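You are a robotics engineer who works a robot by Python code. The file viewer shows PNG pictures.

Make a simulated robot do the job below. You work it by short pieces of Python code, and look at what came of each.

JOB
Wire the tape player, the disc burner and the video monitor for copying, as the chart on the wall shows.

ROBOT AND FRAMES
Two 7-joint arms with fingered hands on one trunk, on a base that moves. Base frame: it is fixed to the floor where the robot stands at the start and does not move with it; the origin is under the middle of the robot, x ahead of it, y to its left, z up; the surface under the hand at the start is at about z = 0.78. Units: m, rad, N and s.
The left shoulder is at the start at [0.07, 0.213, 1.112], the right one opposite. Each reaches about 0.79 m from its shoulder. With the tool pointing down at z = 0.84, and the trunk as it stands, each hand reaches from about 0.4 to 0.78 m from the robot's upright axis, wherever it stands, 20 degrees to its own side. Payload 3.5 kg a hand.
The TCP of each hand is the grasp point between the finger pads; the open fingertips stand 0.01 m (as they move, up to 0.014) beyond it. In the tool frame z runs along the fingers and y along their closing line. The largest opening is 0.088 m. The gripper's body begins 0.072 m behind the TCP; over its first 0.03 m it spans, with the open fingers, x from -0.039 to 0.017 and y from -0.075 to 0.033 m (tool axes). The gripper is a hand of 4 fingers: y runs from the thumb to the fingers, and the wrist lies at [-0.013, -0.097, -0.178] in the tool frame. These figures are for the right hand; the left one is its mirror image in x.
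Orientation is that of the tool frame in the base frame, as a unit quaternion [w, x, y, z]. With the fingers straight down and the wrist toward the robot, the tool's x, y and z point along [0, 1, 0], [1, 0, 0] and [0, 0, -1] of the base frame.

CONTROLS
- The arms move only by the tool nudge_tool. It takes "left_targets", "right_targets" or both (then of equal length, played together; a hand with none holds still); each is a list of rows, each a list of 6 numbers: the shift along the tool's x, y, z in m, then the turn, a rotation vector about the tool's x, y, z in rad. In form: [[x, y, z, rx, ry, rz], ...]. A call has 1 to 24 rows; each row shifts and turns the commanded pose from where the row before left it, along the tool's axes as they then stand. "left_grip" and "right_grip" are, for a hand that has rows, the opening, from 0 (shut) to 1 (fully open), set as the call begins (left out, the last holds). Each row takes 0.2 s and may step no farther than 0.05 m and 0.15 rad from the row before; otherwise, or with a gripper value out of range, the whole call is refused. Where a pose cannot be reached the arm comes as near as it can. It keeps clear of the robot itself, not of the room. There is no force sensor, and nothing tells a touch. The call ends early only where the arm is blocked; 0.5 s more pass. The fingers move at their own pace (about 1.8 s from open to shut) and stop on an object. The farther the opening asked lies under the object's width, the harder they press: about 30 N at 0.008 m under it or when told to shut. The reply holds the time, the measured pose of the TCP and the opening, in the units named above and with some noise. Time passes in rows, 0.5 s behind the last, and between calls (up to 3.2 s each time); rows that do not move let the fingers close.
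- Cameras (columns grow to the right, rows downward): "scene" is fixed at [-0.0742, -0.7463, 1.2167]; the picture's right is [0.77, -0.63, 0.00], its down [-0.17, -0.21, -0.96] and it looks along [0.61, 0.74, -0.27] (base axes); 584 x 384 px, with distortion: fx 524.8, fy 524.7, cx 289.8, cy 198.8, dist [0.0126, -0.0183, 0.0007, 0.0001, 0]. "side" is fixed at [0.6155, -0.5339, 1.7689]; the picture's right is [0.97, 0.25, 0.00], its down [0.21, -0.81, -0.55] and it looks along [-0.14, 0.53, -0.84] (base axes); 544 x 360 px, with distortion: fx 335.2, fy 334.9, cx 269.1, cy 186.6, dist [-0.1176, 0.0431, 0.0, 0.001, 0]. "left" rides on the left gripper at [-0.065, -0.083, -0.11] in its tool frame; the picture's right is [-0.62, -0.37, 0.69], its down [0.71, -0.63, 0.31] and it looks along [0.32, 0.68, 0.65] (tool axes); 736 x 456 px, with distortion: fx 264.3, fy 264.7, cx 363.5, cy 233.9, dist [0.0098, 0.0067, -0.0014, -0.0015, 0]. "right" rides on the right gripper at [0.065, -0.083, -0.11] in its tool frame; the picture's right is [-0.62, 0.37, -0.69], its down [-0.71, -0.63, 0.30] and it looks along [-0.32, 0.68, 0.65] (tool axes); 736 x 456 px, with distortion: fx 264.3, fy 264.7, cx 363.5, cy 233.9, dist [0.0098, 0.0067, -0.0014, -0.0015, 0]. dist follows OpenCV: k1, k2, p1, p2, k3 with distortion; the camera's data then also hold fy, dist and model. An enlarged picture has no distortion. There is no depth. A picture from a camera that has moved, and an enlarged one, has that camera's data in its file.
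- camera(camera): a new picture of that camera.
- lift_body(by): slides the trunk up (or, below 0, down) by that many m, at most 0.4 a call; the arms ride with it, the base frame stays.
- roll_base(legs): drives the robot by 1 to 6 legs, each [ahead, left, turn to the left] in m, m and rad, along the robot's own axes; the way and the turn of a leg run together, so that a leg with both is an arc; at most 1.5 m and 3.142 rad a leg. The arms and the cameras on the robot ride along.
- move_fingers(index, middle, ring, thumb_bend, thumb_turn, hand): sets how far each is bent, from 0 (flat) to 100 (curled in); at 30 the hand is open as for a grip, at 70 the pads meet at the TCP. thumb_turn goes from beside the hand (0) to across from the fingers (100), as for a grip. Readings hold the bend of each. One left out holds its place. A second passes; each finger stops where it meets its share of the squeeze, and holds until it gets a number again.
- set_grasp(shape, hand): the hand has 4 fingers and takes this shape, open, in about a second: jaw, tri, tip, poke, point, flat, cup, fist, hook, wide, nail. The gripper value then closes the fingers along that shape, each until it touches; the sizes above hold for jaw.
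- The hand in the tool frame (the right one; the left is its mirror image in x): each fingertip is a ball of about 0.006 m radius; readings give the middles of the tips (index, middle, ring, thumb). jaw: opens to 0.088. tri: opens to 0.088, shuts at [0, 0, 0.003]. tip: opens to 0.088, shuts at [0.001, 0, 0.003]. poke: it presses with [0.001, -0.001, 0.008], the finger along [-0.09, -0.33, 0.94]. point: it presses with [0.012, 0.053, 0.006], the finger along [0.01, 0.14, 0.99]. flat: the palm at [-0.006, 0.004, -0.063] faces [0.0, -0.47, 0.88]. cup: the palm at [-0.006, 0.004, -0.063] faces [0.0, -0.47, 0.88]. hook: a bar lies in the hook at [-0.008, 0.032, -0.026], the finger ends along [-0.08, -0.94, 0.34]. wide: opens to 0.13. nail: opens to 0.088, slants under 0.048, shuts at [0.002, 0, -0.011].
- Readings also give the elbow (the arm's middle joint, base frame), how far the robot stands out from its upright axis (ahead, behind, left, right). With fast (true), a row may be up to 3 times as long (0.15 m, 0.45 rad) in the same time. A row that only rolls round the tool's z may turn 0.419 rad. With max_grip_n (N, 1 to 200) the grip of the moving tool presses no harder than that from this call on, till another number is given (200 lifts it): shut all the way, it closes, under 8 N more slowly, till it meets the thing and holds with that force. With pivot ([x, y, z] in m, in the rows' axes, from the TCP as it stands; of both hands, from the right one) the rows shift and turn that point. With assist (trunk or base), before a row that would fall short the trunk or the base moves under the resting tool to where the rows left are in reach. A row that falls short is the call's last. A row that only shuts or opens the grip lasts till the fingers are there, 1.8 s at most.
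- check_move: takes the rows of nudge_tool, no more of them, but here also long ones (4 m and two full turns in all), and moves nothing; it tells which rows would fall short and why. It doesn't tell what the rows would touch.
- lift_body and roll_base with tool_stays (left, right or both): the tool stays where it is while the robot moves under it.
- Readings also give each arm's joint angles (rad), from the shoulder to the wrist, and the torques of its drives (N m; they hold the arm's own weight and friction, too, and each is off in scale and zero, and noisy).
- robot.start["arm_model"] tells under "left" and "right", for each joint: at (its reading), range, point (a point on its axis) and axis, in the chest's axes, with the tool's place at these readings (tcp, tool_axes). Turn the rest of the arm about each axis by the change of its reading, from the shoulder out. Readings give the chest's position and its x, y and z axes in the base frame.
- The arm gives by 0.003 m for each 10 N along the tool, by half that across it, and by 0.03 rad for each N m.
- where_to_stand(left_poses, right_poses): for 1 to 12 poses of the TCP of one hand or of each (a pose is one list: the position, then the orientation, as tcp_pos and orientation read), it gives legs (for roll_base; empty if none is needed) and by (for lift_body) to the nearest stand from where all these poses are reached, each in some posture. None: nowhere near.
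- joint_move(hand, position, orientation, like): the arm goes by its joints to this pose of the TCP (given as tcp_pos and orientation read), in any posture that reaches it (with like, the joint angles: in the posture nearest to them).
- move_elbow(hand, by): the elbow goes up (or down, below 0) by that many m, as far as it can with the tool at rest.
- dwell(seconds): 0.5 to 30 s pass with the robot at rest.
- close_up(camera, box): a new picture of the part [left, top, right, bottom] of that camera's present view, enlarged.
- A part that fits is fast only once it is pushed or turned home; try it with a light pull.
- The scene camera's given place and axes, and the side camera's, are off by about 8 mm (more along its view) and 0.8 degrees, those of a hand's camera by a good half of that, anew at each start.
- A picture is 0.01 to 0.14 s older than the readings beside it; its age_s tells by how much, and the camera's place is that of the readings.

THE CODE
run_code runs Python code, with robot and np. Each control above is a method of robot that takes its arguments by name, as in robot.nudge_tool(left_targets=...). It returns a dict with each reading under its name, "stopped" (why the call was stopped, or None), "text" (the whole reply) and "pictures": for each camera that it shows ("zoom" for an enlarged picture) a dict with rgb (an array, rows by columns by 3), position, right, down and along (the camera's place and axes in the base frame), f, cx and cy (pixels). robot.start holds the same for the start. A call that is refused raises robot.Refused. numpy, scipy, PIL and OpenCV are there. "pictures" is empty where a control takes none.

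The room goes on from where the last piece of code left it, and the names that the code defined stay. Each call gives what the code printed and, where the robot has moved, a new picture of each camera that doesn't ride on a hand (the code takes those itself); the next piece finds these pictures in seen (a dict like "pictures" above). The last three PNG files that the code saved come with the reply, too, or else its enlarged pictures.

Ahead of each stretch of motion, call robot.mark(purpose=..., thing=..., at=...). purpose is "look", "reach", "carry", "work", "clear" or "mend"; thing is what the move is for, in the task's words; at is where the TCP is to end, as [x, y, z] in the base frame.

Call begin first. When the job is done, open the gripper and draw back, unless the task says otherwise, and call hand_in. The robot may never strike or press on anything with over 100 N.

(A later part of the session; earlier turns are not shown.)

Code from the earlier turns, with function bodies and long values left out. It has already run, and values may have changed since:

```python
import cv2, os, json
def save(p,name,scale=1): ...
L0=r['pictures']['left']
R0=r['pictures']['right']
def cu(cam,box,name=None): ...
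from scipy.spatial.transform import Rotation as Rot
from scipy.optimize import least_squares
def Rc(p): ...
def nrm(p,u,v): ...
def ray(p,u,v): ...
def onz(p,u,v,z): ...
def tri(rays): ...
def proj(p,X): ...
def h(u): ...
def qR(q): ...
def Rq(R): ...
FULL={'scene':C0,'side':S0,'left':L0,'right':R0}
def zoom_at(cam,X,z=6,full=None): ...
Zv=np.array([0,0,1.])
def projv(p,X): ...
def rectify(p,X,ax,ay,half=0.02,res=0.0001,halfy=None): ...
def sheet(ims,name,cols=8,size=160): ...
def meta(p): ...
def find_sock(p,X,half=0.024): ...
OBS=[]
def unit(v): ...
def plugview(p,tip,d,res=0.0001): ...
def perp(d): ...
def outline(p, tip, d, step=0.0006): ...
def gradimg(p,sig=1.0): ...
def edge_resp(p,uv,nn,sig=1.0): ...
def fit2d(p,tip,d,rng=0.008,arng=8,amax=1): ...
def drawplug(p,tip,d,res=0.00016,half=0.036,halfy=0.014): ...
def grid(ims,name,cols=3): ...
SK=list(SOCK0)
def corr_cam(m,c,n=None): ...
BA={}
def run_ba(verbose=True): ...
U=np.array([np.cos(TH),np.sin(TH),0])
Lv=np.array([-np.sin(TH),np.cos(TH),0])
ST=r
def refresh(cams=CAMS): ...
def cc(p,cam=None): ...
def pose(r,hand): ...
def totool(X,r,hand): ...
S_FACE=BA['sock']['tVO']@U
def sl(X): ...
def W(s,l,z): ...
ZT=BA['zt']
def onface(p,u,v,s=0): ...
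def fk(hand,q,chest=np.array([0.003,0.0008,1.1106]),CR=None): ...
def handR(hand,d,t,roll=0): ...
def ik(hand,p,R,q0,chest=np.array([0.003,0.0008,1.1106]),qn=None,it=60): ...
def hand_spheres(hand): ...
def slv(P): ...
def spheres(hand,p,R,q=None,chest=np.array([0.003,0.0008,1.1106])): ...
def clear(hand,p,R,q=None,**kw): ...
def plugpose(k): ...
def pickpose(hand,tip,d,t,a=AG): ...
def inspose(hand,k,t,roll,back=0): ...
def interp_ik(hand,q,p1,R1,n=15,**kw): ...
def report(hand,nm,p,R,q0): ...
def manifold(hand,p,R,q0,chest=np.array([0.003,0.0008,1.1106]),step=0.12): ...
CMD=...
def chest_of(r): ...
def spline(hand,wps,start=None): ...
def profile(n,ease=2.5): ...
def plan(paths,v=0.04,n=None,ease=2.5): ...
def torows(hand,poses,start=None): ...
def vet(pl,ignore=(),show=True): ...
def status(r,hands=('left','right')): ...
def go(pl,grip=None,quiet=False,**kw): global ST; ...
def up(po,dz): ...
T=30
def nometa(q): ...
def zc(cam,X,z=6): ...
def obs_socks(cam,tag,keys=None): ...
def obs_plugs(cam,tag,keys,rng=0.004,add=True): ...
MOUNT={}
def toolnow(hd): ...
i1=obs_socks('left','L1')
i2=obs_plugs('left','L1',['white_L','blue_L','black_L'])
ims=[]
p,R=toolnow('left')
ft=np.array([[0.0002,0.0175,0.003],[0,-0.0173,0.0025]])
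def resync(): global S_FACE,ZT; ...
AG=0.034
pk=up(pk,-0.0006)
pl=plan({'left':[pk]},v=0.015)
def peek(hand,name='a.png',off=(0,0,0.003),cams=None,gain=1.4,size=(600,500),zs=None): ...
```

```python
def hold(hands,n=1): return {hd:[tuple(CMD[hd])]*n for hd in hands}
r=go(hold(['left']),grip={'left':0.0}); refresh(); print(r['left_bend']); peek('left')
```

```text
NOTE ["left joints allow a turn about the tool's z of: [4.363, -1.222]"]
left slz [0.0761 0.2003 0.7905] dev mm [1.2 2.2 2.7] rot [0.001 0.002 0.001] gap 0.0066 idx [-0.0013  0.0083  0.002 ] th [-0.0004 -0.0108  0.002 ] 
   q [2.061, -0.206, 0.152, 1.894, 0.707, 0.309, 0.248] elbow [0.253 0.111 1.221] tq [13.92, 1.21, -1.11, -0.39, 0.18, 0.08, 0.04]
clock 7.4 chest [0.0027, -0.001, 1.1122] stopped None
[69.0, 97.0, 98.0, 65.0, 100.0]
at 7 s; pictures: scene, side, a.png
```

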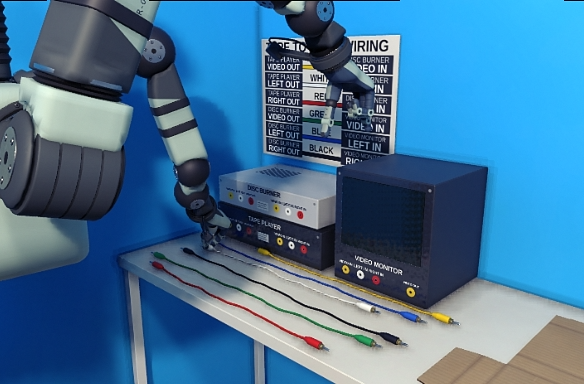

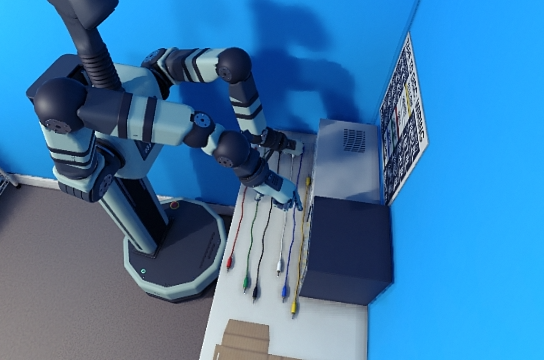

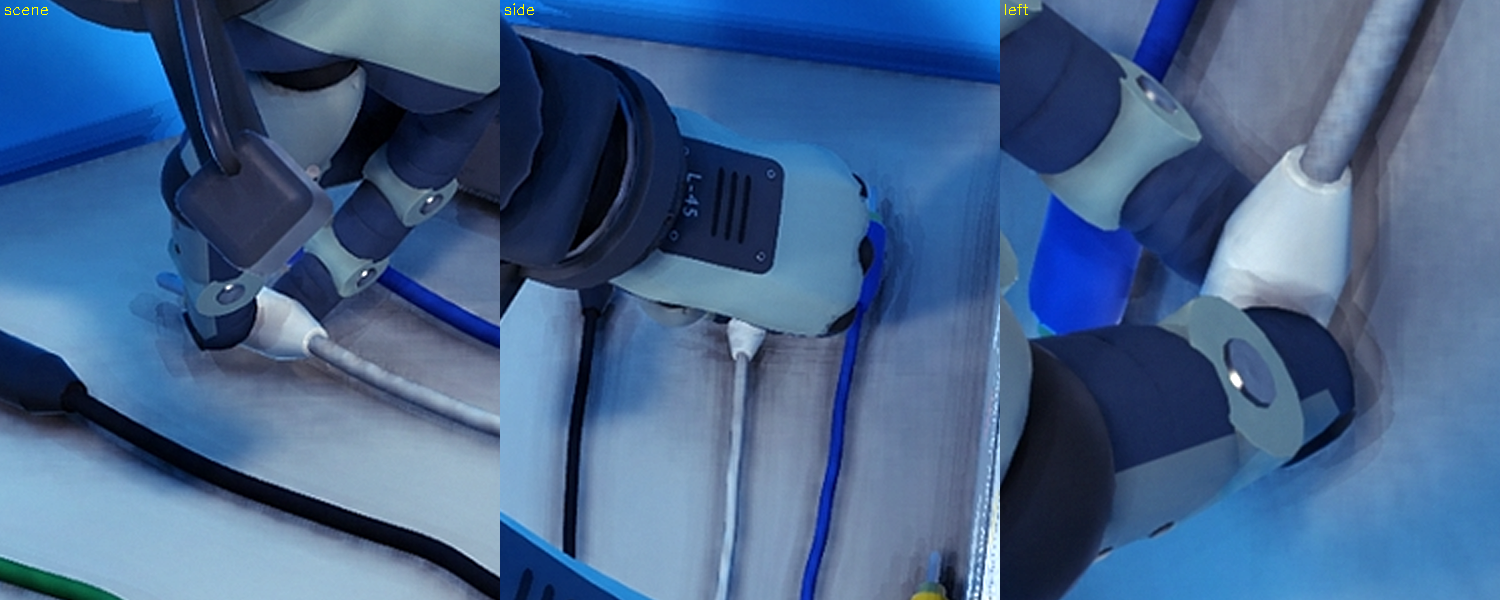

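```python
def overlay(hand,tip,d,name='a.png',cams=None,X=None,size=(600,500),k=20,extra=()):
    p,R=toolnow(hand); X=tip-d*0.026 if X is None else X; ims=[]
    for cam in cams or ('scene','side',hand):
        f=cc(FULL[cam],cam); dist=(X-f['position'])@f['along']
        q=zc(cam,X,min(6,max(1.5,dist*k)))
        if q is None: continue
        sc=3 if dist>0.5 else 2
        im=cv2.resize(q['rgb'],None,fx=sc,fy=sc,interpolation=cv2.INTER_CUBIC); u,v=(projv(q,X)*sc).astype(int); hh,w=im.shape[:2]
        u=min(max(u,size[1]//2),w-size[1]//2); v=min(max(v,size[0]//2),hh-size[0]//2)
        cr=im[v-size[0]//2:v+size[0]//2,u-size[1]//2:u+size[1]//2]; g=min(2.0,215/np.percentile(cr,99)); im=np.clip(im*g,0,255).astype(np.uint8)
        for o in outline(q,tip,d,0.0012): cv2.circle(im,tuple(int(x*16) for x in o[4:6]*sc-0.5),16,(255,0,255),-1,cv2.LINE_AA,4)
        for i in (0,3):
            Y=p+R@ST[hand+'_fingertips'][i]; uv=projv(q,Y)*sc; rad=sc*0.0062*q['f']/((Y-q['position'])@q['along']); cv2.circle(im,tuple(int(x*16) for x in uv-0.5),int(rad*16),(255,0,0),1,cv2.LINE_AA,4)
        for Y in extra: cv2.drawMarker(im,tuple(int(round(x)) for x in projv(q,Y)*sc-0.5),(0,255,0),0,10,1)
        ims.append((im[v-size[0]//2:v+size[0]//2,u-size[1]//2:u+size[1]//2],cam))
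    grid(ims,name,len(ims))
overlay('left',*plugpose('white_L'))
p,R=toolnow('left'); print(sl(p),[sl(p+R@ST['left_fingertips'][i]) for i in (0,3)])
```

```text
[0.0767 0.2008 0.7916] [array([0.0684, 0.2009, 0.7892]), array([0.0876, 0.2013, 0.7897])]
at 7 s; pictures: a.png
```

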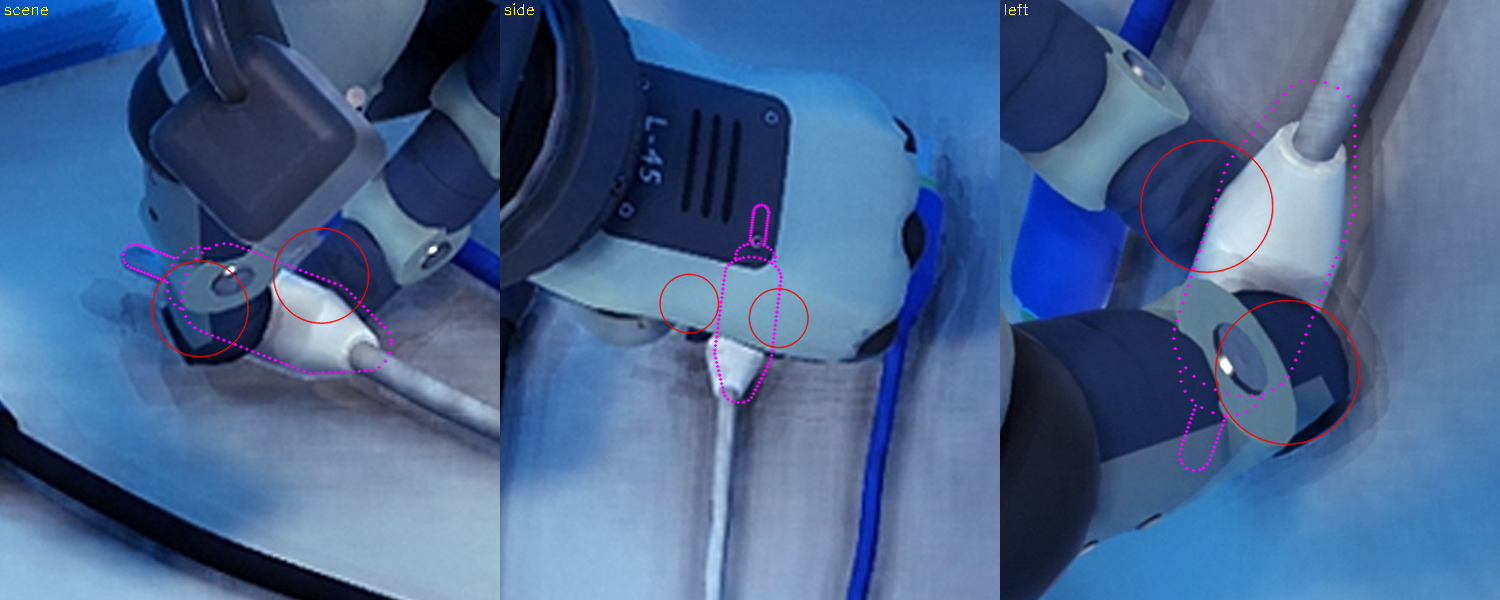

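```python
robot.mark(purpose='carry',thing='left plug of the white lead',at=[float(x) for x in inspose('left','tLO',T,18,0.02)[0]])
pl=plan({'left':[up(CMD['left'],0.02)]},v=0.008)
r=go(pl); refresh(); print(r['left_bend'])
p,R=toolnow('left'); tip,d=plugpose('white_L'); mid=p+R@np.mean([ST['left_fingertips'][i] for i in (0,3)],0)
overlay('left',mid+d*AG,d)
```

```text
NOTE ["left joints allow a turn about the tool's z of: [4.363, -1.222]"]
left slz [0.0748 0.1995 0.8091] dev mm [-0.1  1.5  1.3] rot [0.001 0.002 0.001] gap 0.0072 idx [-0.0021  0.0083  0.0023] th [-0.0004 -0.0108  0.002 ] 
   q [2.122, -0.199, 0.162, 1.929, 0.698, 0.29, 0.23] elbow [0.26  0.112 1.241] tq [14.14, 0.46, -1.68, -1.1, 0.81, 0.33, 0.07]
clock 8.7 chest [0.0032, -0.0008, 1.1122] stopped None
[68.0, 100.0, 100.0, 65.0, 100.0]
at 9 s; pictures: scene, side, a.png
```

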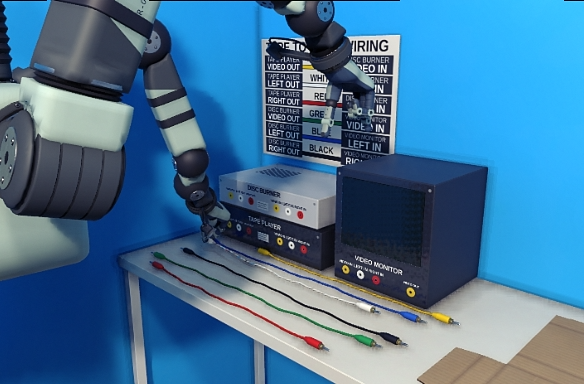

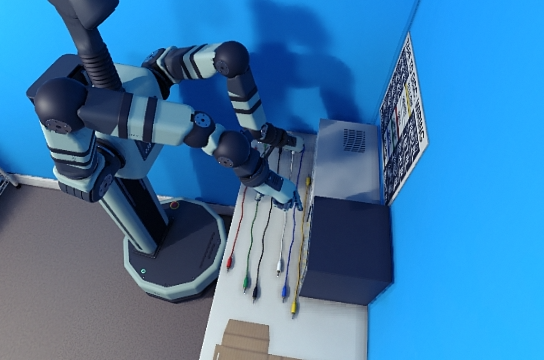

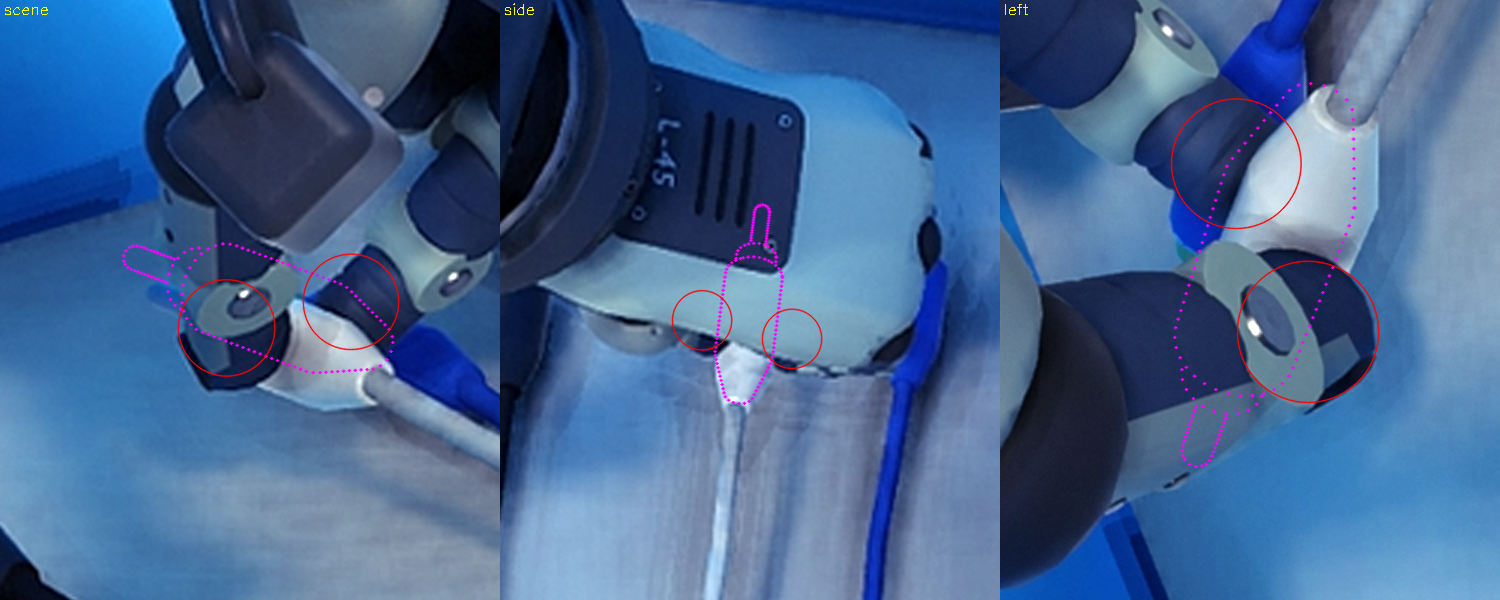

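```python
def inhand(hand,tip,d,po=None):
    p,R=po or toolnow(hand); return R.T@(tip-p),R.T@d
def place(hand,tipT,dT,tip,d,t,roll):
    """tool pose that puts the held plug (tool frame tipT,dT) at tip,d"""
    R0=handR(hand,d,t,roll); a=R0@dT; w=np.cross(a,d); R=Rot.from_rotvec(unit(w)*np.arcsin(np.linalg.norm(w))).as_matrix()@R0 if np.linalg.norm(w)>1e-9 else R0
    return tip-R@tipT,R
HELD={'left':inhand('left',mid+d*AG-Zv*0.0037,d)}
pre=place('left',*HELD['left'],BA['sock']['tLO']-U*0.012,U,T,20)
def yawed(hand,deg,roll=0,t=None): return handR(hand,np.cos(np.radians(deg))*U+np.sin(np.radians(deg))*Lv,t or T,roll)
wps=[(W(0.078,0.19,0.822),yawed('left',70,3)),(W(0.068,0.182,0.828),yawed('left',35,13)),pre]
pl=plan({'left':wps}); vet(pl)
q=np.array(ST['left_joint angles'])
for p,R in pl['left']:
    q,e=ik('left',p,R,q); pts=fk('left',q)[2]; print(q.round(2),sl(pts[3]).round(3),sl(pts[4]).round(3),clear('left',p,R,q)['wallL'])
```

```text
left 16 rows; ikerr 0.0001 q [ 2.21  0.09 -0.2   1.83 -0.46  0.04 -1.81] {'tape': (29, 9, 15), 'burner': (32, 9, 13), 'wallL': (38, 22, 15), 'table': (21, 0, 0)} | ['every row is in reach']
[ 2.13 -0.2   0.16  1.93  0.68  0.3   0.2 ] [0.261 0.114 1.239] [0.198 0.083 1.026] (50, 27)
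[ 2.16 -0.18  0.15  1.97  0.62  0.36  0.11] [0.264 0.119 1.247] [0.202 0.092 1.034] (50, 27)
[ 2.19 -0.16  0.13  2.02  0.53  0.43 -0.02] [0.267 0.128 1.257] [0.205 0.105 1.043] (50, 27)
[ 2.22 -0.12  0.1   2.05  0.43  0.48 -0.18] [0.268 0.139 1.265] [0.206 0.12  1.052] (50, 27)
[ 2.24 -0.08  0.07  2.07  0.31  0.51 -0.37] [0.269 0.151 1.272] [0.204 0.136 1.058] (50, 27)
[ 2.26 -0.05  0.04  2.07  0.2   0.5  -0.55] [0.27  0.163 1.276] [0.201 0.151 1.064] (50, 27)
[ 2.27 -0.02  0.01  2.06  0.09  0.47 -0.73] [0.271 0.172 1.28 ] [0.196 0.164 1.069] (50, 27)
[ 2.28  0.   -0.02  2.05 -0.    0.43 -0.9 ] [0.271 0.18  1.281] [0.192 0.176 1.073] (50, 27)
[ 2.28  0.02 -0.05  2.03 -0.08  0.38 -1.05] [0.271 0.186 1.282] [0.187 0.187 1.075] (50, 27)
[ 2.28  0.04 -0.08  2.01 -0.16  0.34 -1.2 ] [0.27  0.193 1.281] [0.182 0.197 1.075] (50, 27)
[ 2.27  0.06 -0.1   1.98 -0.23  0.29 -1.34] [0.269 0.198 1.279] [0.178 0.207 1.076] (50, 27)
[ 2.27  0.07 -0.13  1.95 -0.3   0.23 -1.47] [0.267 0.202 1.277] [0.172 0.216 1.075] (50, 27)
[ 2.25  0.08 -0.15  1.92 -0.35  0.17 -1.59] [0.265 0.206 1.274] [0.165 0.224 1.075] (50, 27)
[ 2.24  0.09 -0.17  1.88 -0.41  0.1  -1.7 ] [0.263 0.208 1.27 ] [0.158 0.231 1.073] (44, 22)
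[ 2.22  0.09 -0.18  1.84 -0.44  0.05 -1.78] [0.26  0.21  1.266] [0.153 0.236 1.072] (39, 22)
[ 2.22  0.09 -0.19  1.83 -0.46  0.04 -1.81] [0.26  0.21  1.265] [0.151 0.237 1.072] (38, 22)
at 9 s; pictures: scene, side
```

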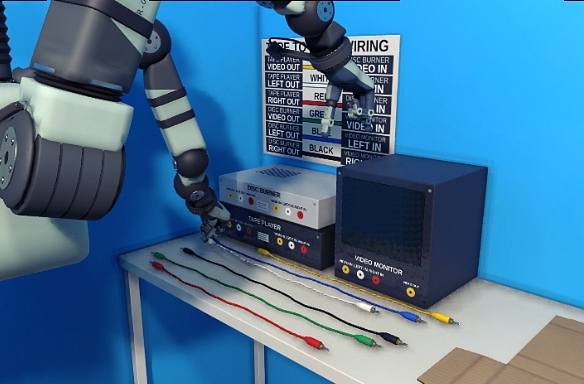

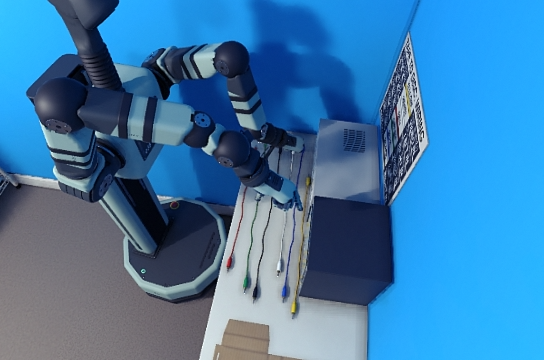

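```python
r=go({'left':pl['left'][:11]})
if sl(r['left_elbow'])[1]<0.215: r=go({'left':pl['left'][11:]})
refresh(); print(r['stands out'])
p,R=toolnow('left'); overlay('left',p+R@HELD['left'][0],R@HELD['left'][1])
```

```text
NOTE ["left joints allow a turn about the tool's z of: [1.92, -4.712]"]
left slz [0.0642 0.1818 0.8284] dev mm [0.3 1.2 0.5] rot [-0.001  0.     0.001] gap 0.0075 idx [-0.0021  0.0083  0.0023] th [-0.002  -0.0103  0.0018] 
   q [2.285, 0.065, -0.103, 2.0, -0.232, 0.295, -1.349] elbow [0.273 0.199 1.281] tq [14.47, -1.56, -0.99, -1.19, -0.4, 0.43, 0.03]
clock 11.4 chest [0.0029, -0.0005, 1.1111] stopped None
NOTE ["left joints allow a turn about the tool's z of: [1.396, -2.443]"]
left slz [0.0469 0.1791 0.828 ] dev mm [0.9 1.8 2.8] rot [-0.001 -0.003 -0.001] gap 0.0075 idx [-0.0021  0.0083  0.0023] th [-0.002  -0.0103  0.0018] 
   q [2.231, 0.099, -0.194, 1.854, -0.459, 0.049, -1.82] elbow [0.26  0.211 1.268] tq [15.46, -1.09, -1.48, -1.84, -0.66, 0.18, 0.05]
clock 12.8 chest [0.003, -0.0005, 1.1111] stopped None
[0.597, 0.265, 0.336, 0.286]
at 13 s; pictures: scene, side, a.png
```

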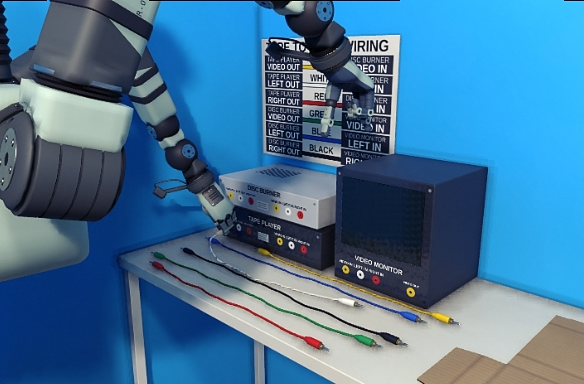

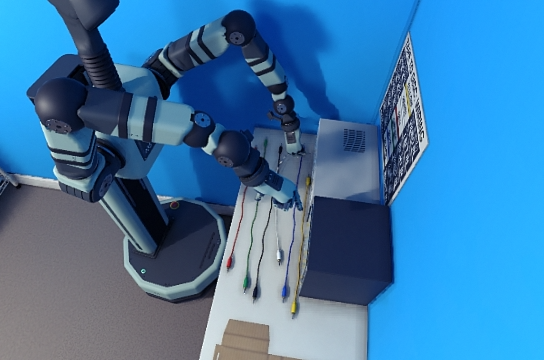

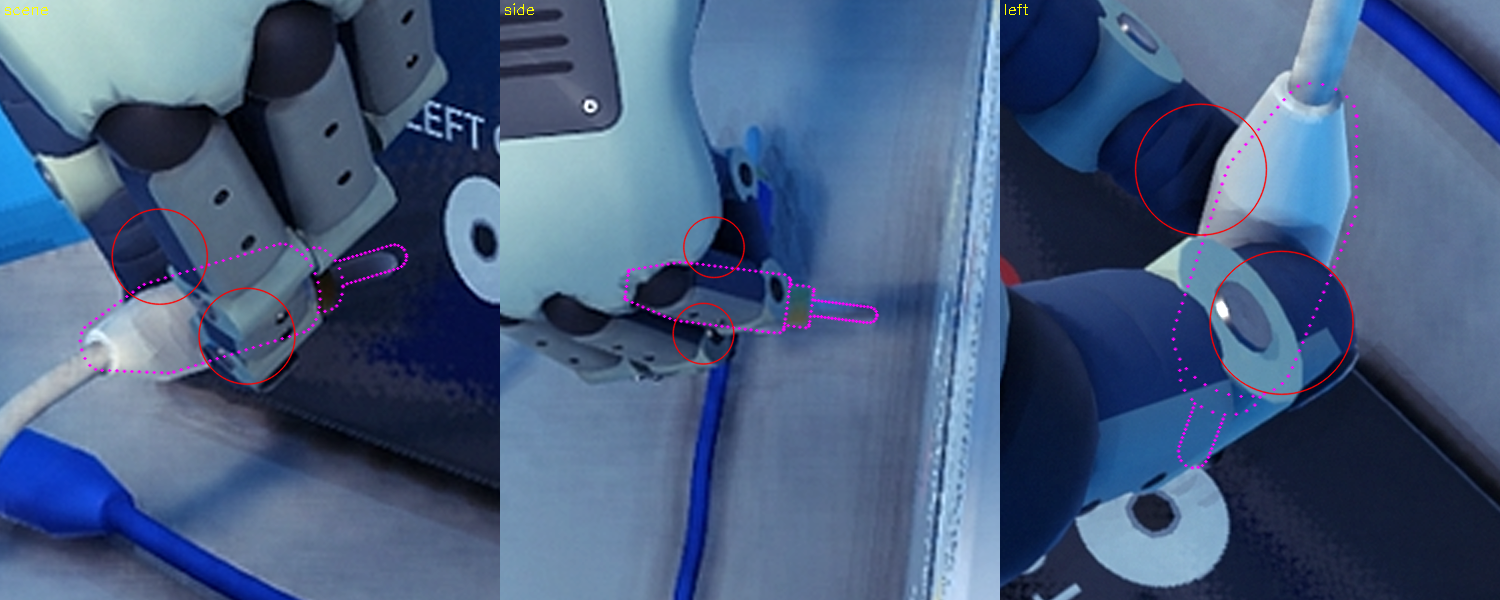

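```python
def state_fix(hand,keys=None,verbose=True):
    """small pose correction of the hand camera from sockets in view"""
    f=cc(FULL[hand],hand); ob=[]
    for k in keys or SK:
        X=BA['sock'][k]; dist=(X-f['position'])@f['along']
        if dist<0.04 or np.linalg.norm(X-f['position'])>0.45: continue
        q=zc(hand,X,min(6,max(1.5,dist*24)))
        if q is None: continue
        dd=find_sock(q,X,0.014)
        if dd['ok']: ob.append((q,k,dd['uv']))
    def app(q,n):
        q=dict(q); R=Rot.from_rotvec(n[3:]).as_matrix()@Rc(q); q['position']=q['position']+n[:3]; q['right'],q['down'],q['along']=R.T; return q
    def res(n): return np.concatenate([(projv(app(q,n),BA['sock'][k])-uv)/1.0 for q,k,uv in ob]+[n/np.array([.0008]*3+[.002]*3)])
    n=least_squares(res,np.zeros(6),x_scale=1e-3,loss='soft_l1').x
    if verbose: print('state fix',hand,[k for q,k,uv in ob],(n*1000).round(1),'res',res(n)[:-6].round(1))
    return (lambda q:app(q,n)),ob,n
def fit3d(views,tip,d,iters=(0.002,0.0015,0.001,0.0006,0.0005),verbose=True,prior=None):
    """views: list of (picture, a-ranges, weight)"""
    tip=np.array(tip,float); d=unit(d)
    for rng in iters:
        M=[]
        for q,ar,wt in views:
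            O=outline(q,tip,d,0.0005); O=O[np.any([(O[:,0]>=a)&(O[:,0]<=b) for a,b in ar],0)]
            if len(O)==0: continue
            mmpx=q['f']/((tip-q['position'])@q['along']); k=max(rng*mmpx,1.5); s=np.linspace(-k,k,41); sig=1.0 if mmpx<5000 else 1.5
            uv=O[:,None,4:6]+O[:,None,6:8]*s[None,:,None]; e=edge_resp(q,uv,O[:,None,6:8],sig)
            e2=np.sqrt(e)*np.exp(-0.5*(s/(k*1.1))**2); i=np.clip(e2.argmax(1),1,39); ar_=np.arange(len(O))
            for _ in range(4): i=np.clip(i+(e[ar_,i+1]>e[ar_,i]).astype(int)-(e[ar_,i-1]>e[ar_,i]).astype(int),1,39)
            ok=(i>1)&(i<39)&(e[ar_,i]>1.0); w=np.minimum(1,e[ar_,i]/4)**0.5*ok*wt
            M.append((q,O,uv[ar_,i],w,mmpx))
        e1,e2_=perp(d)
        def mk(v): return tip+v[:3]*1e-3,unit(d+(e1*v[3]+e2_*v[4])/30)
        def res(v,split=False):
            t,dd=mk(v); r=[((projv(q,t-O[:,:1]*dd+O[:,1:4])-uv)*O[:,6:8]).sum(1)/m*1000*w/0.15 for q,O,uv,w,m in M]
            return r if split else np.concatenate(r+[v*0.3])
        so=least_squares(res,np.zeros(5),loss='cauchy',f_scale=max(1,rng*1500)); rr=res(so.x,True); tip,d=mk(so.x)
    sd=np.sqrt(np.diag(np.linalg.inv(so.jac.T@so.jac)))
    if verbose: print('fit',[(q['cam'],int((w>0).sum()),len(w),round(float(np.median(np.abs(r[w>0])))*0.15,2) if (w>0).any() else None) for (q,O,uv,w,m),r in zip(M,rr)],'sd',sd.round(2))
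    return tip,d
def rel(tip,d,k):
    e=(sl(tip)-sl(BA['sock'][k]))*1000; print('tip vs',k,'(s,l,z) mm',e.round(2),'yaw/pitch deg',np.degrees([np.arcsin(d@Lv),np.arcsin(d[2])]).round(1)); return e
def showfit(views,tip,d,name='a.png'):
    ims=[]
    for q,ar,wt in views:
        c=tip-d*0.020; s=unit(np.cross(d,q['position']-c)); res=0.0001; half,halfy=0.04,0.011
        im=rectify(q,c,d,s,half,res,halfy).astype(np.float32); im=(np.clip(im/max(np.percentile(im,99),60),0,1)**0.65*245).astype(np.uint8); raw=im.copy()
        O=outline(q,tip,d,0.001); n=np.cross(d,s)
        for o in O:
            P=tip-o[0]*d+o[1:4]; v=P-q['position']; Q=q['position']+v*((c-q['position'])@n)/(v@n); used=any(a<=o[0]<=b for a,b in ar)
            cv2.circle(im,(int(round(((Q-c)@d+half)/res)),int(round(((Q-c)@s+halfy)/res))),1,(255,0,255) if used else (255,160,0),-1)
        ims+= [(raw,q['cam']),(im,'')]
    grid(ims,name,2)
fx,ob,n=state_fix('left')
p,R=toolnow('left'); tip=p+R@HELD['left'][0]; d=R@HELD['left'][1]
V=[(zc('scene',tip-d*0.02),[(0,0.016),(0.041,0.0512)],1),(zc('side',tip-d*0.02),[(0,0.0184)],1),(fx(zc('left',tip-d*0.03,3.5)),[(0.036,0.052)],0.7)]
tip,d=fit3d(V,tip,d); rel(tip,d,'tLO'); showfit(V,tip,d)
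```

```text
state fix left ['bLO', 'bRI', 'tVO', 'mVI'] [ 0.8  1.1 -1.2 -2.6  0.3 -0.7] res [ 1.3  0.2  0.2 -0.1 -0.5  0.2 -0.5 -0.1]
fit [('scene', 143, 164, 0.13), ('side', 128, 140, 0.3), ('left', 78, 87, 0.04)] sd [0.04 0.1  0.07 0.07 0.05]
tip vs tLO (s,l,z) mm [13.78  3.21 -0.43] yaw/pitch deg [ 3.1 -0.8]
at 13 s; pictures: a.png
```

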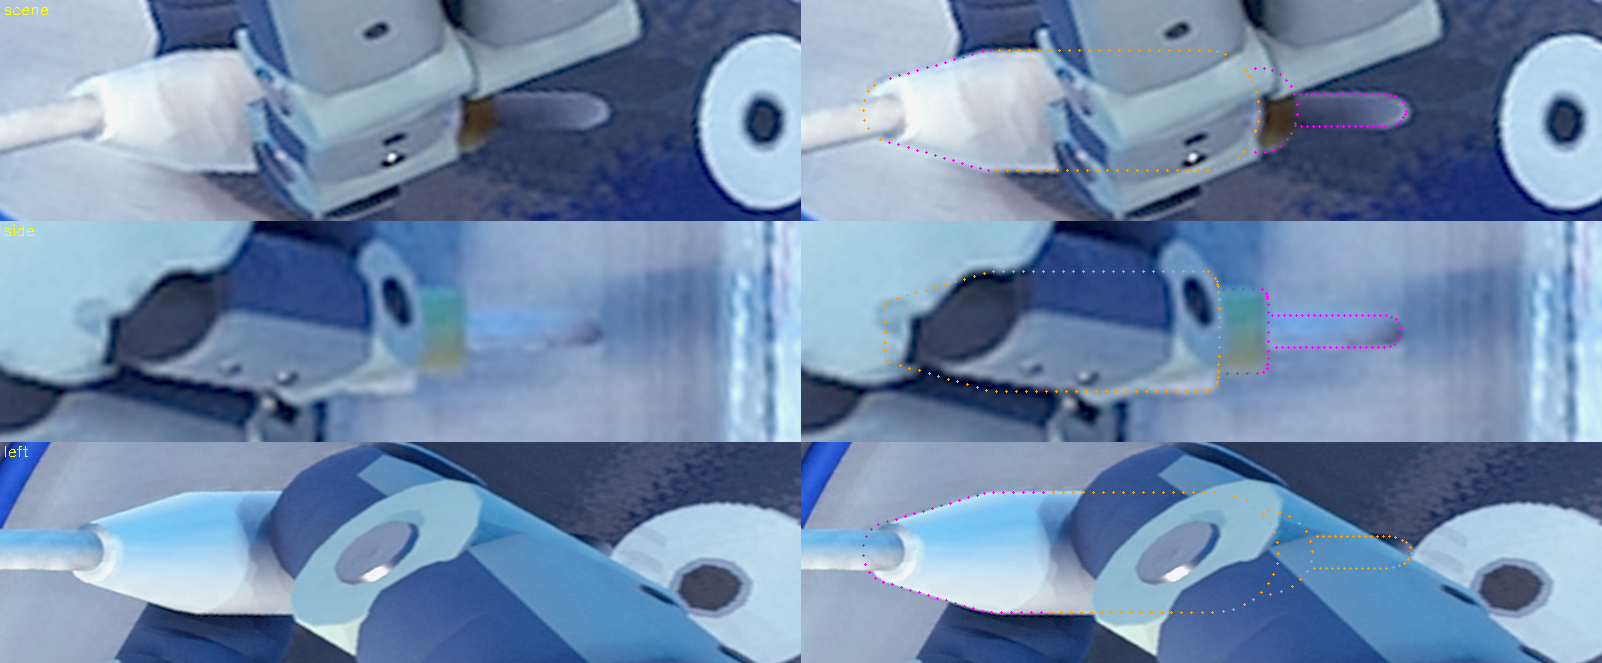

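```python
def addstate(hand,ob,tag):
    for q,k,uv in ob: OBS.append((hand,nometa(q['raw']),k,uv,0.8,tag))
def rotto(a,b):
    w=np.cross(a,b); n=np.linalg.norm(w); return np.eye(3) if n<1e-9 else Rot.from_rotvec(w/n*np.arctan2(n,a@b)).as_matrix()
def correct(hand,tip,d,tip1,d1=None):
    Rd=rotto(d,U if d1 is None else d1); p,R=CMD[hand]; return tip1+Rd@(p-tip),Rd@R
def measure(hand,k,tip,d,ranges=None,name='a.png',extra=(),fix=True):
    rg={'scene':[(0,0.016),(0.041,0.0512)],'side':[(0,0.0184)],hand:[(0.036,0.052)]}; rg.update(ranges or {})
    V=[]
    for cam,ar in rg.items():
        if not ar: continue
        if cam in('left','right'):
            fx,ob,n=state_fix(cam) if fix else ((lambda q:q),[],0); LASTOB[cam]=ob
            X=tip-d*0.028; f=cc(FULL[cam],cam); dist=(X-f['position'])@f['along']
            q=zc(cam,X,min(6,max(1.5,dist*24)))
            if q is not None: V.append((fx(q),ar,0.7))
        else: V.append((zc(cam,tip-d*0.022),ar,1))
    tip,d=fit3d(V,tip,d); 
    if k: rel(tip,d,k)
    showfit(V,tip,d,name); return tip,d
LASTOB={}
addstate('left',ob,'L2')
HELD['left']=inhand('left',tip,d); print(HELD['left'])
robot.mark(purpose='carry',thing='white lead to tape player LEFT OUT',at=[float(x) for x in correct('left',tip,d,BA['sock']['tLO'])[0]])
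tgt=BA['sock']['tLO']-U*0.002
r=go(plan({'left':[correct('left',tip,d,tgt)]},v=0.007)); refresh()
tip,d=measure('left','tLO',tgt,U)
```

```text
(array([ 0.025 , -0.0025,  0.0238]), array([ 0.848 , -0.0425,  0.5282]))
NOTE ["left joints allow a turn about the tool's z of: [1.222, -2.618]"]
left slz [0.037  0.1779 0.8247] dev mm [ 2.4  2.1 -0.4] rot [-0.003  0.001  0.001] gap 0.0075 idx [-0.0021  0.0083  0.0023] th [-0.002  -0.0103  0.0018] 
   q [2.208, 0.108, -0.197, 1.799, -0.485, 0.01, -1.861] elbow [0.258 0.215 1.264] tq [15.11, -1.29, -1.14, -1.72, -0.64, 0.24, 0.02]
clock 14.3 chest [0.003, -0.0004, 1.1111] stopped None
state fix left ['bLO', 'bRI', 'tVO', 'mVI'] [ 1.5  0.9 -1.2 -2.3  0.4 -0.5] res [ 1.   0.2  0.2 -0.  -0.4  0.1 -0.4 -0.1]
fit [('scene', 146, 168, 0.11), ('side', 134, 139, 0.23), ('left', 78, 87, 0.04)] sd [0.04 0.08 0.07 0.06 0.05]
tip vs tLO (s,l,z) mm [ 2.8  -0.63 -0.54] yaw/pitch deg [-0.  -0.3]
at 14 s; pictures: scene, side, a.png
```

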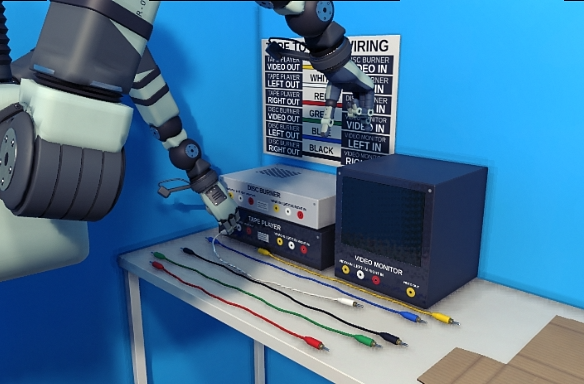

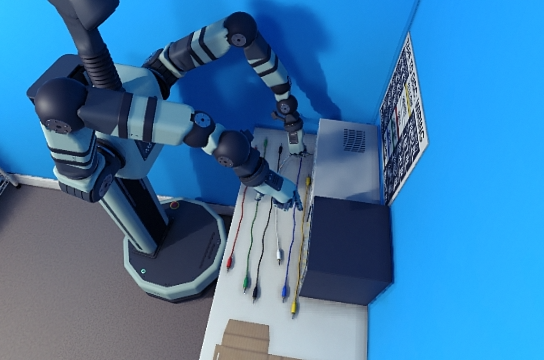

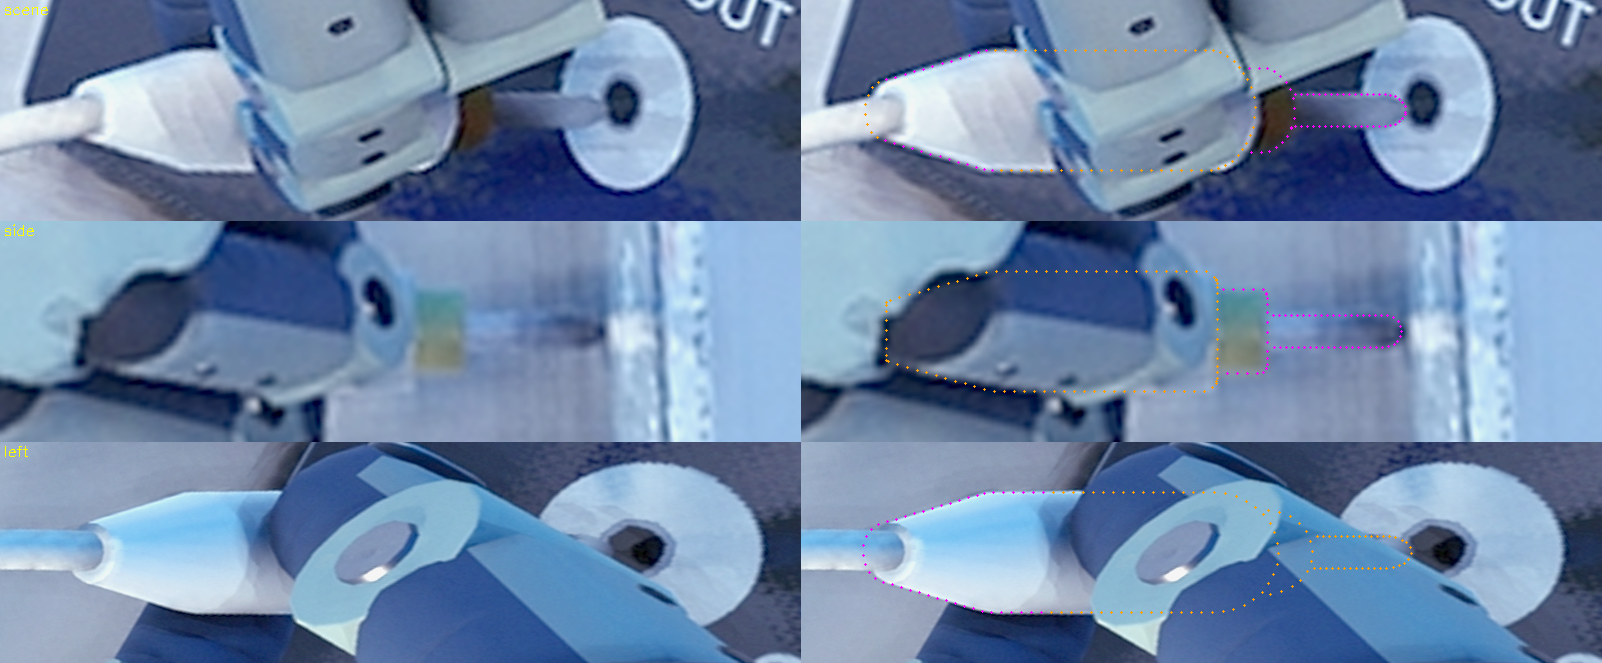

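```python
addstate('left',LASTOB['left'],'L3')
S=BA['sock']['tLO']
robot.mark(purpose='work',thing='white lead into tape player LEFT OUT',at=[float(x) for x in correct('left',tip,d,S+U*0.0135)[0]])
def stroke(hand,tip,d,k,depths,keep=False):
    S=BA['sock'][k]; return {hand:[correct(hand,tip,d,S+U*x,d if keep else None) for x in depths]}
r=go(stroke('left',tip,d,'tLO',[-0.002,-0.0005,0.002,0.004,0.005])); refresh()
tip,d=measure('left','tLO',S+U*0.005,U,{'scene':[(0.008,0.016),(0.041,0.0512)],'side':[(0.009,0.0184)]})
```

```text
NOTE ["left joints allow a turn about the tool's z of: [1.396, -2.793]"]
left slz [0.0296 0.1755 0.8256] dev mm [ 2.8 -0.9  0.1] rot [-0.001 -0.003 -0.001] gap 0.0075 idx [-0.0013  0.0071  0.0029] th [-0.003  -0.009   0.0029] 
   q [2.194, 0.108, -0.194, 1.77, -0.485, 0.005, -1.854] elbow [0.257 0.214 1.26 ] tq [16.04, -1.25, -1.69, -3.4, -0.33, 0.85, -0.1]
clock 15.8 chest [0.0025, -0.0007, 1.1111] stopped None
state fix left ['bLO', 'bRI', 'tVO', 'tRI', 'mVI'] [ 1.9 -0.3 -0.5 -1.7  0.5 -1.3] res [ 0.6  0.3  0.3  0.1 -0.5 -0.1 -0.1 -0.1 -0.2 -0.2]
fit [('scene', 64, 97, 0.07), ('side', 64, 70, 0.13), ('left', 80, 87, 0.04)] sd [0.04 0.11 0.1  0.08 0.07]
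tip vs tLO (s,l,z) mm [-3.5  -0.22  0.24] yaw/pitch deg [2.6 2. ]
at 16 s; pictures: scene, side, a.png
```

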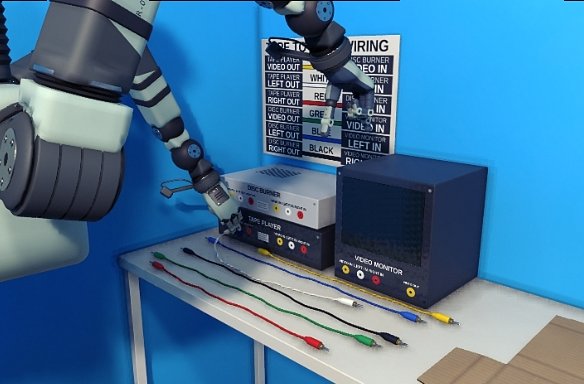

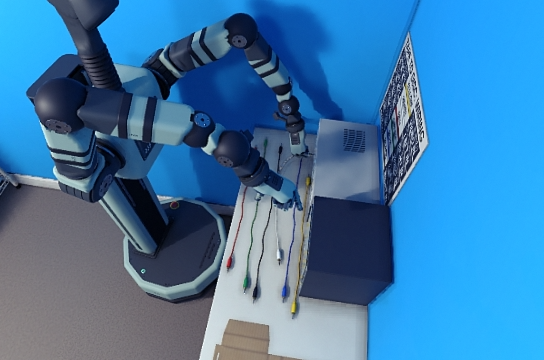

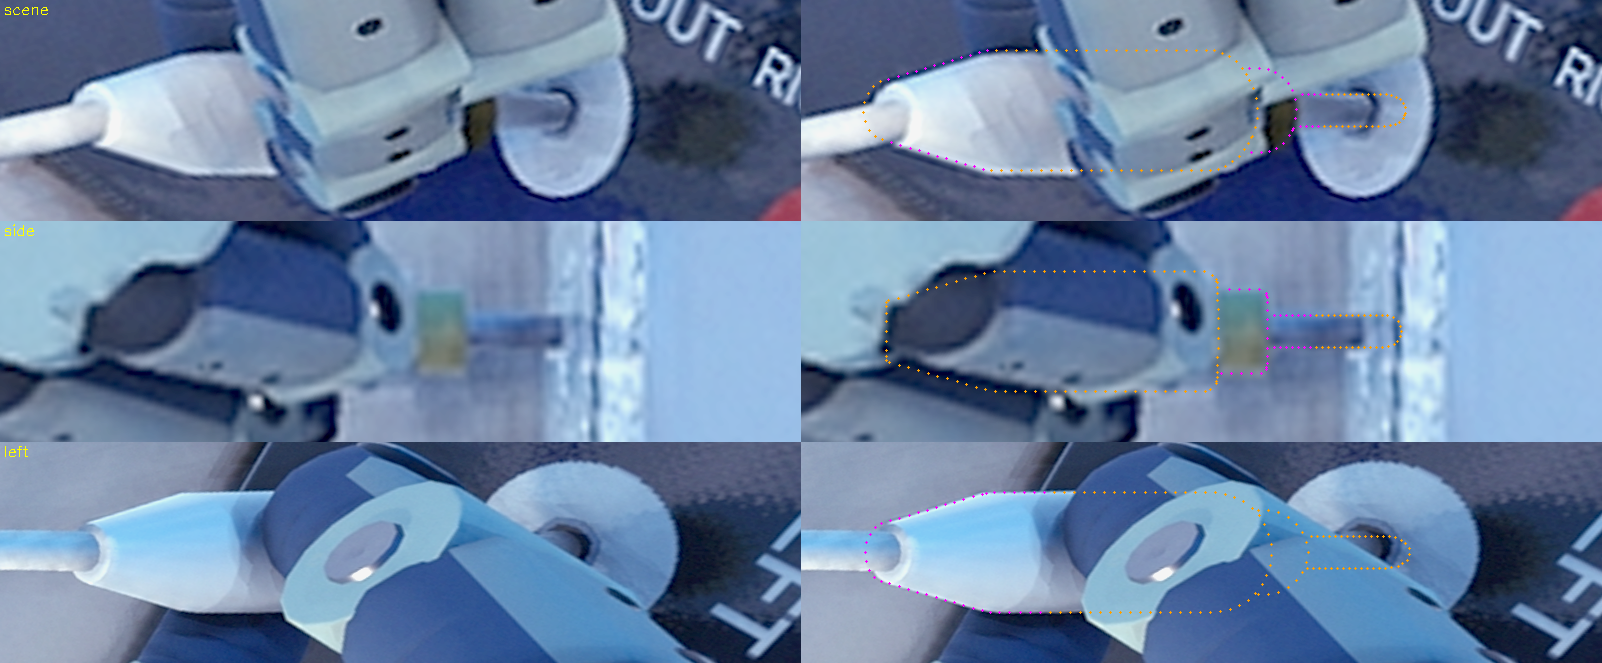

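```python
def gripinfo(hand,tip,d):
    fx,ob,n=state_fix(hand,verbose=False); p,R=toolnow(hand); f=FULL[hand]; Rn=Rot.from_rotvec(n[3:]).as_matrix(); R=Rn@R; p=f['position']+n[:3]-R@MOUNT[hand][0]
    tT,dT=R.T@(tip-p),R.T@d; print('in hand',tT*1000,dT)
    upT=unit(np.cross(dT,[0,1,0])); upT*=-np.sign(upT[2]); latT=np.cross(upT,dT)
    for i,nm in((0,'index'),(3,'thumb')):
        v=np.array(ST[hand+'_fingertips'][i])-tT; print('  ',nm,'a %.1f up %.1f lat %.1f r %.1f'%(-v@dT*1000,v@upT*1000,v@latT*1000,np.hypot(v@upT,v@latT)*1000))
    return tT,dT
print(HELD['left']); gripinfo('left',tip,d); print(ST['left_bend'])
overlay('left',tip,d)
```

```text
(array([ 0.025 , -0.0025,  0.0238]), array([ 0.848 , -0.0425,  0.5282]))
in hand [24.3856 -4.0174 21.0788] [ 0.8511 -0.0961  0.5161]
   index a 32.3 up 2.2 lat -8.0 r 8.4
   thumb a 32.2 up 1.3 lat 8.1 r 8.2
[69.0, 100.0, 100.0, 65.0, 100.0]
at 16 s; pictures: a.png
```

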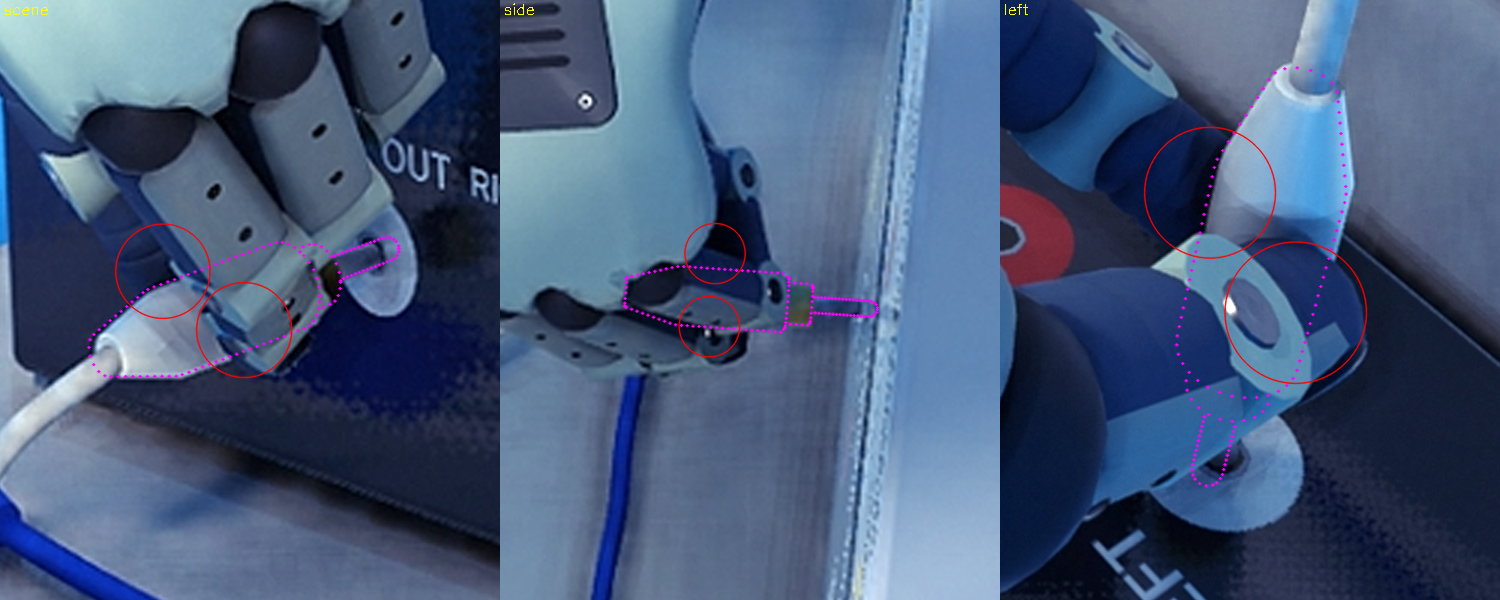

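```python
r=go(stroke('left',tip,d,'tLO',[0.0045,0.007,0.010,0.0125,0.014,0.0145])); refresh()
tip,d=measure('left','tLO',S+U*0.013,U,{'scene':[(0.013,0.016),(0.041,0.0512)],'side':[(0.0138,0.0184)]})
gripinfo('left',tip,d); print(ST['left_bend'])
```

```text
NOTE ["left joints allow a turn about the tool's z of: [1.396, -2.967]"]
left slz [0.0184 0.1771 0.8291] dev mm [ 2.6 -0.9  2.8] rot [-0.003 -0.005 -0.004] gap 0.0037 idx [-0.0004  0.004   0.002 ] th [-0.0018 -0.0043  0.0015] 
   q [2.175, 0.12, -0.199, 1.677, -0.51, -0.11, -1.857] elbow [0.252 0.216 1.258] tq [12.81, -0.75, -2.48, -1.93, 0.33, 0.24, -0.04]
clock 17.5 chest [0.0014, 0.0001, 1.1119] stopped None
state fix left ['bVO', 'bLO', 'bRI', 'tVO', 'tRI', 'mVI'] [-0.1  0.4 -0.7 -2.8  0.5 -1.9] res [ 0.5  0.4  0.3  0.1  0.1 -0.2 -0.5 -0.1 -0.2 -0.1 -0.2 -0. ]
fit [('scene', 67, 83, 0.15), ('side', 7, 18, 0.08), ('left', 52, 86, 0.11)] sd [0.12 0.24 0.16 0.18 0.11]
tip vs tLO (s,l,z) mm [-14.41   5.07   0.2 ] yaw/pitch deg [6.2 3.2]
in hand [20.3812 -8.5336 24.944 ] [ 0.8414 -0.2183  0.4943]
   index a 31.6 up 9.3 lat -5.8 r 10.9
   thumb a 31.2 up 9.0 lat 2.6 r 9.4
[71.0, 95.0, 97.0, 69.0, 100.0]
at 18 s; pictures: scene, side, a.png
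```

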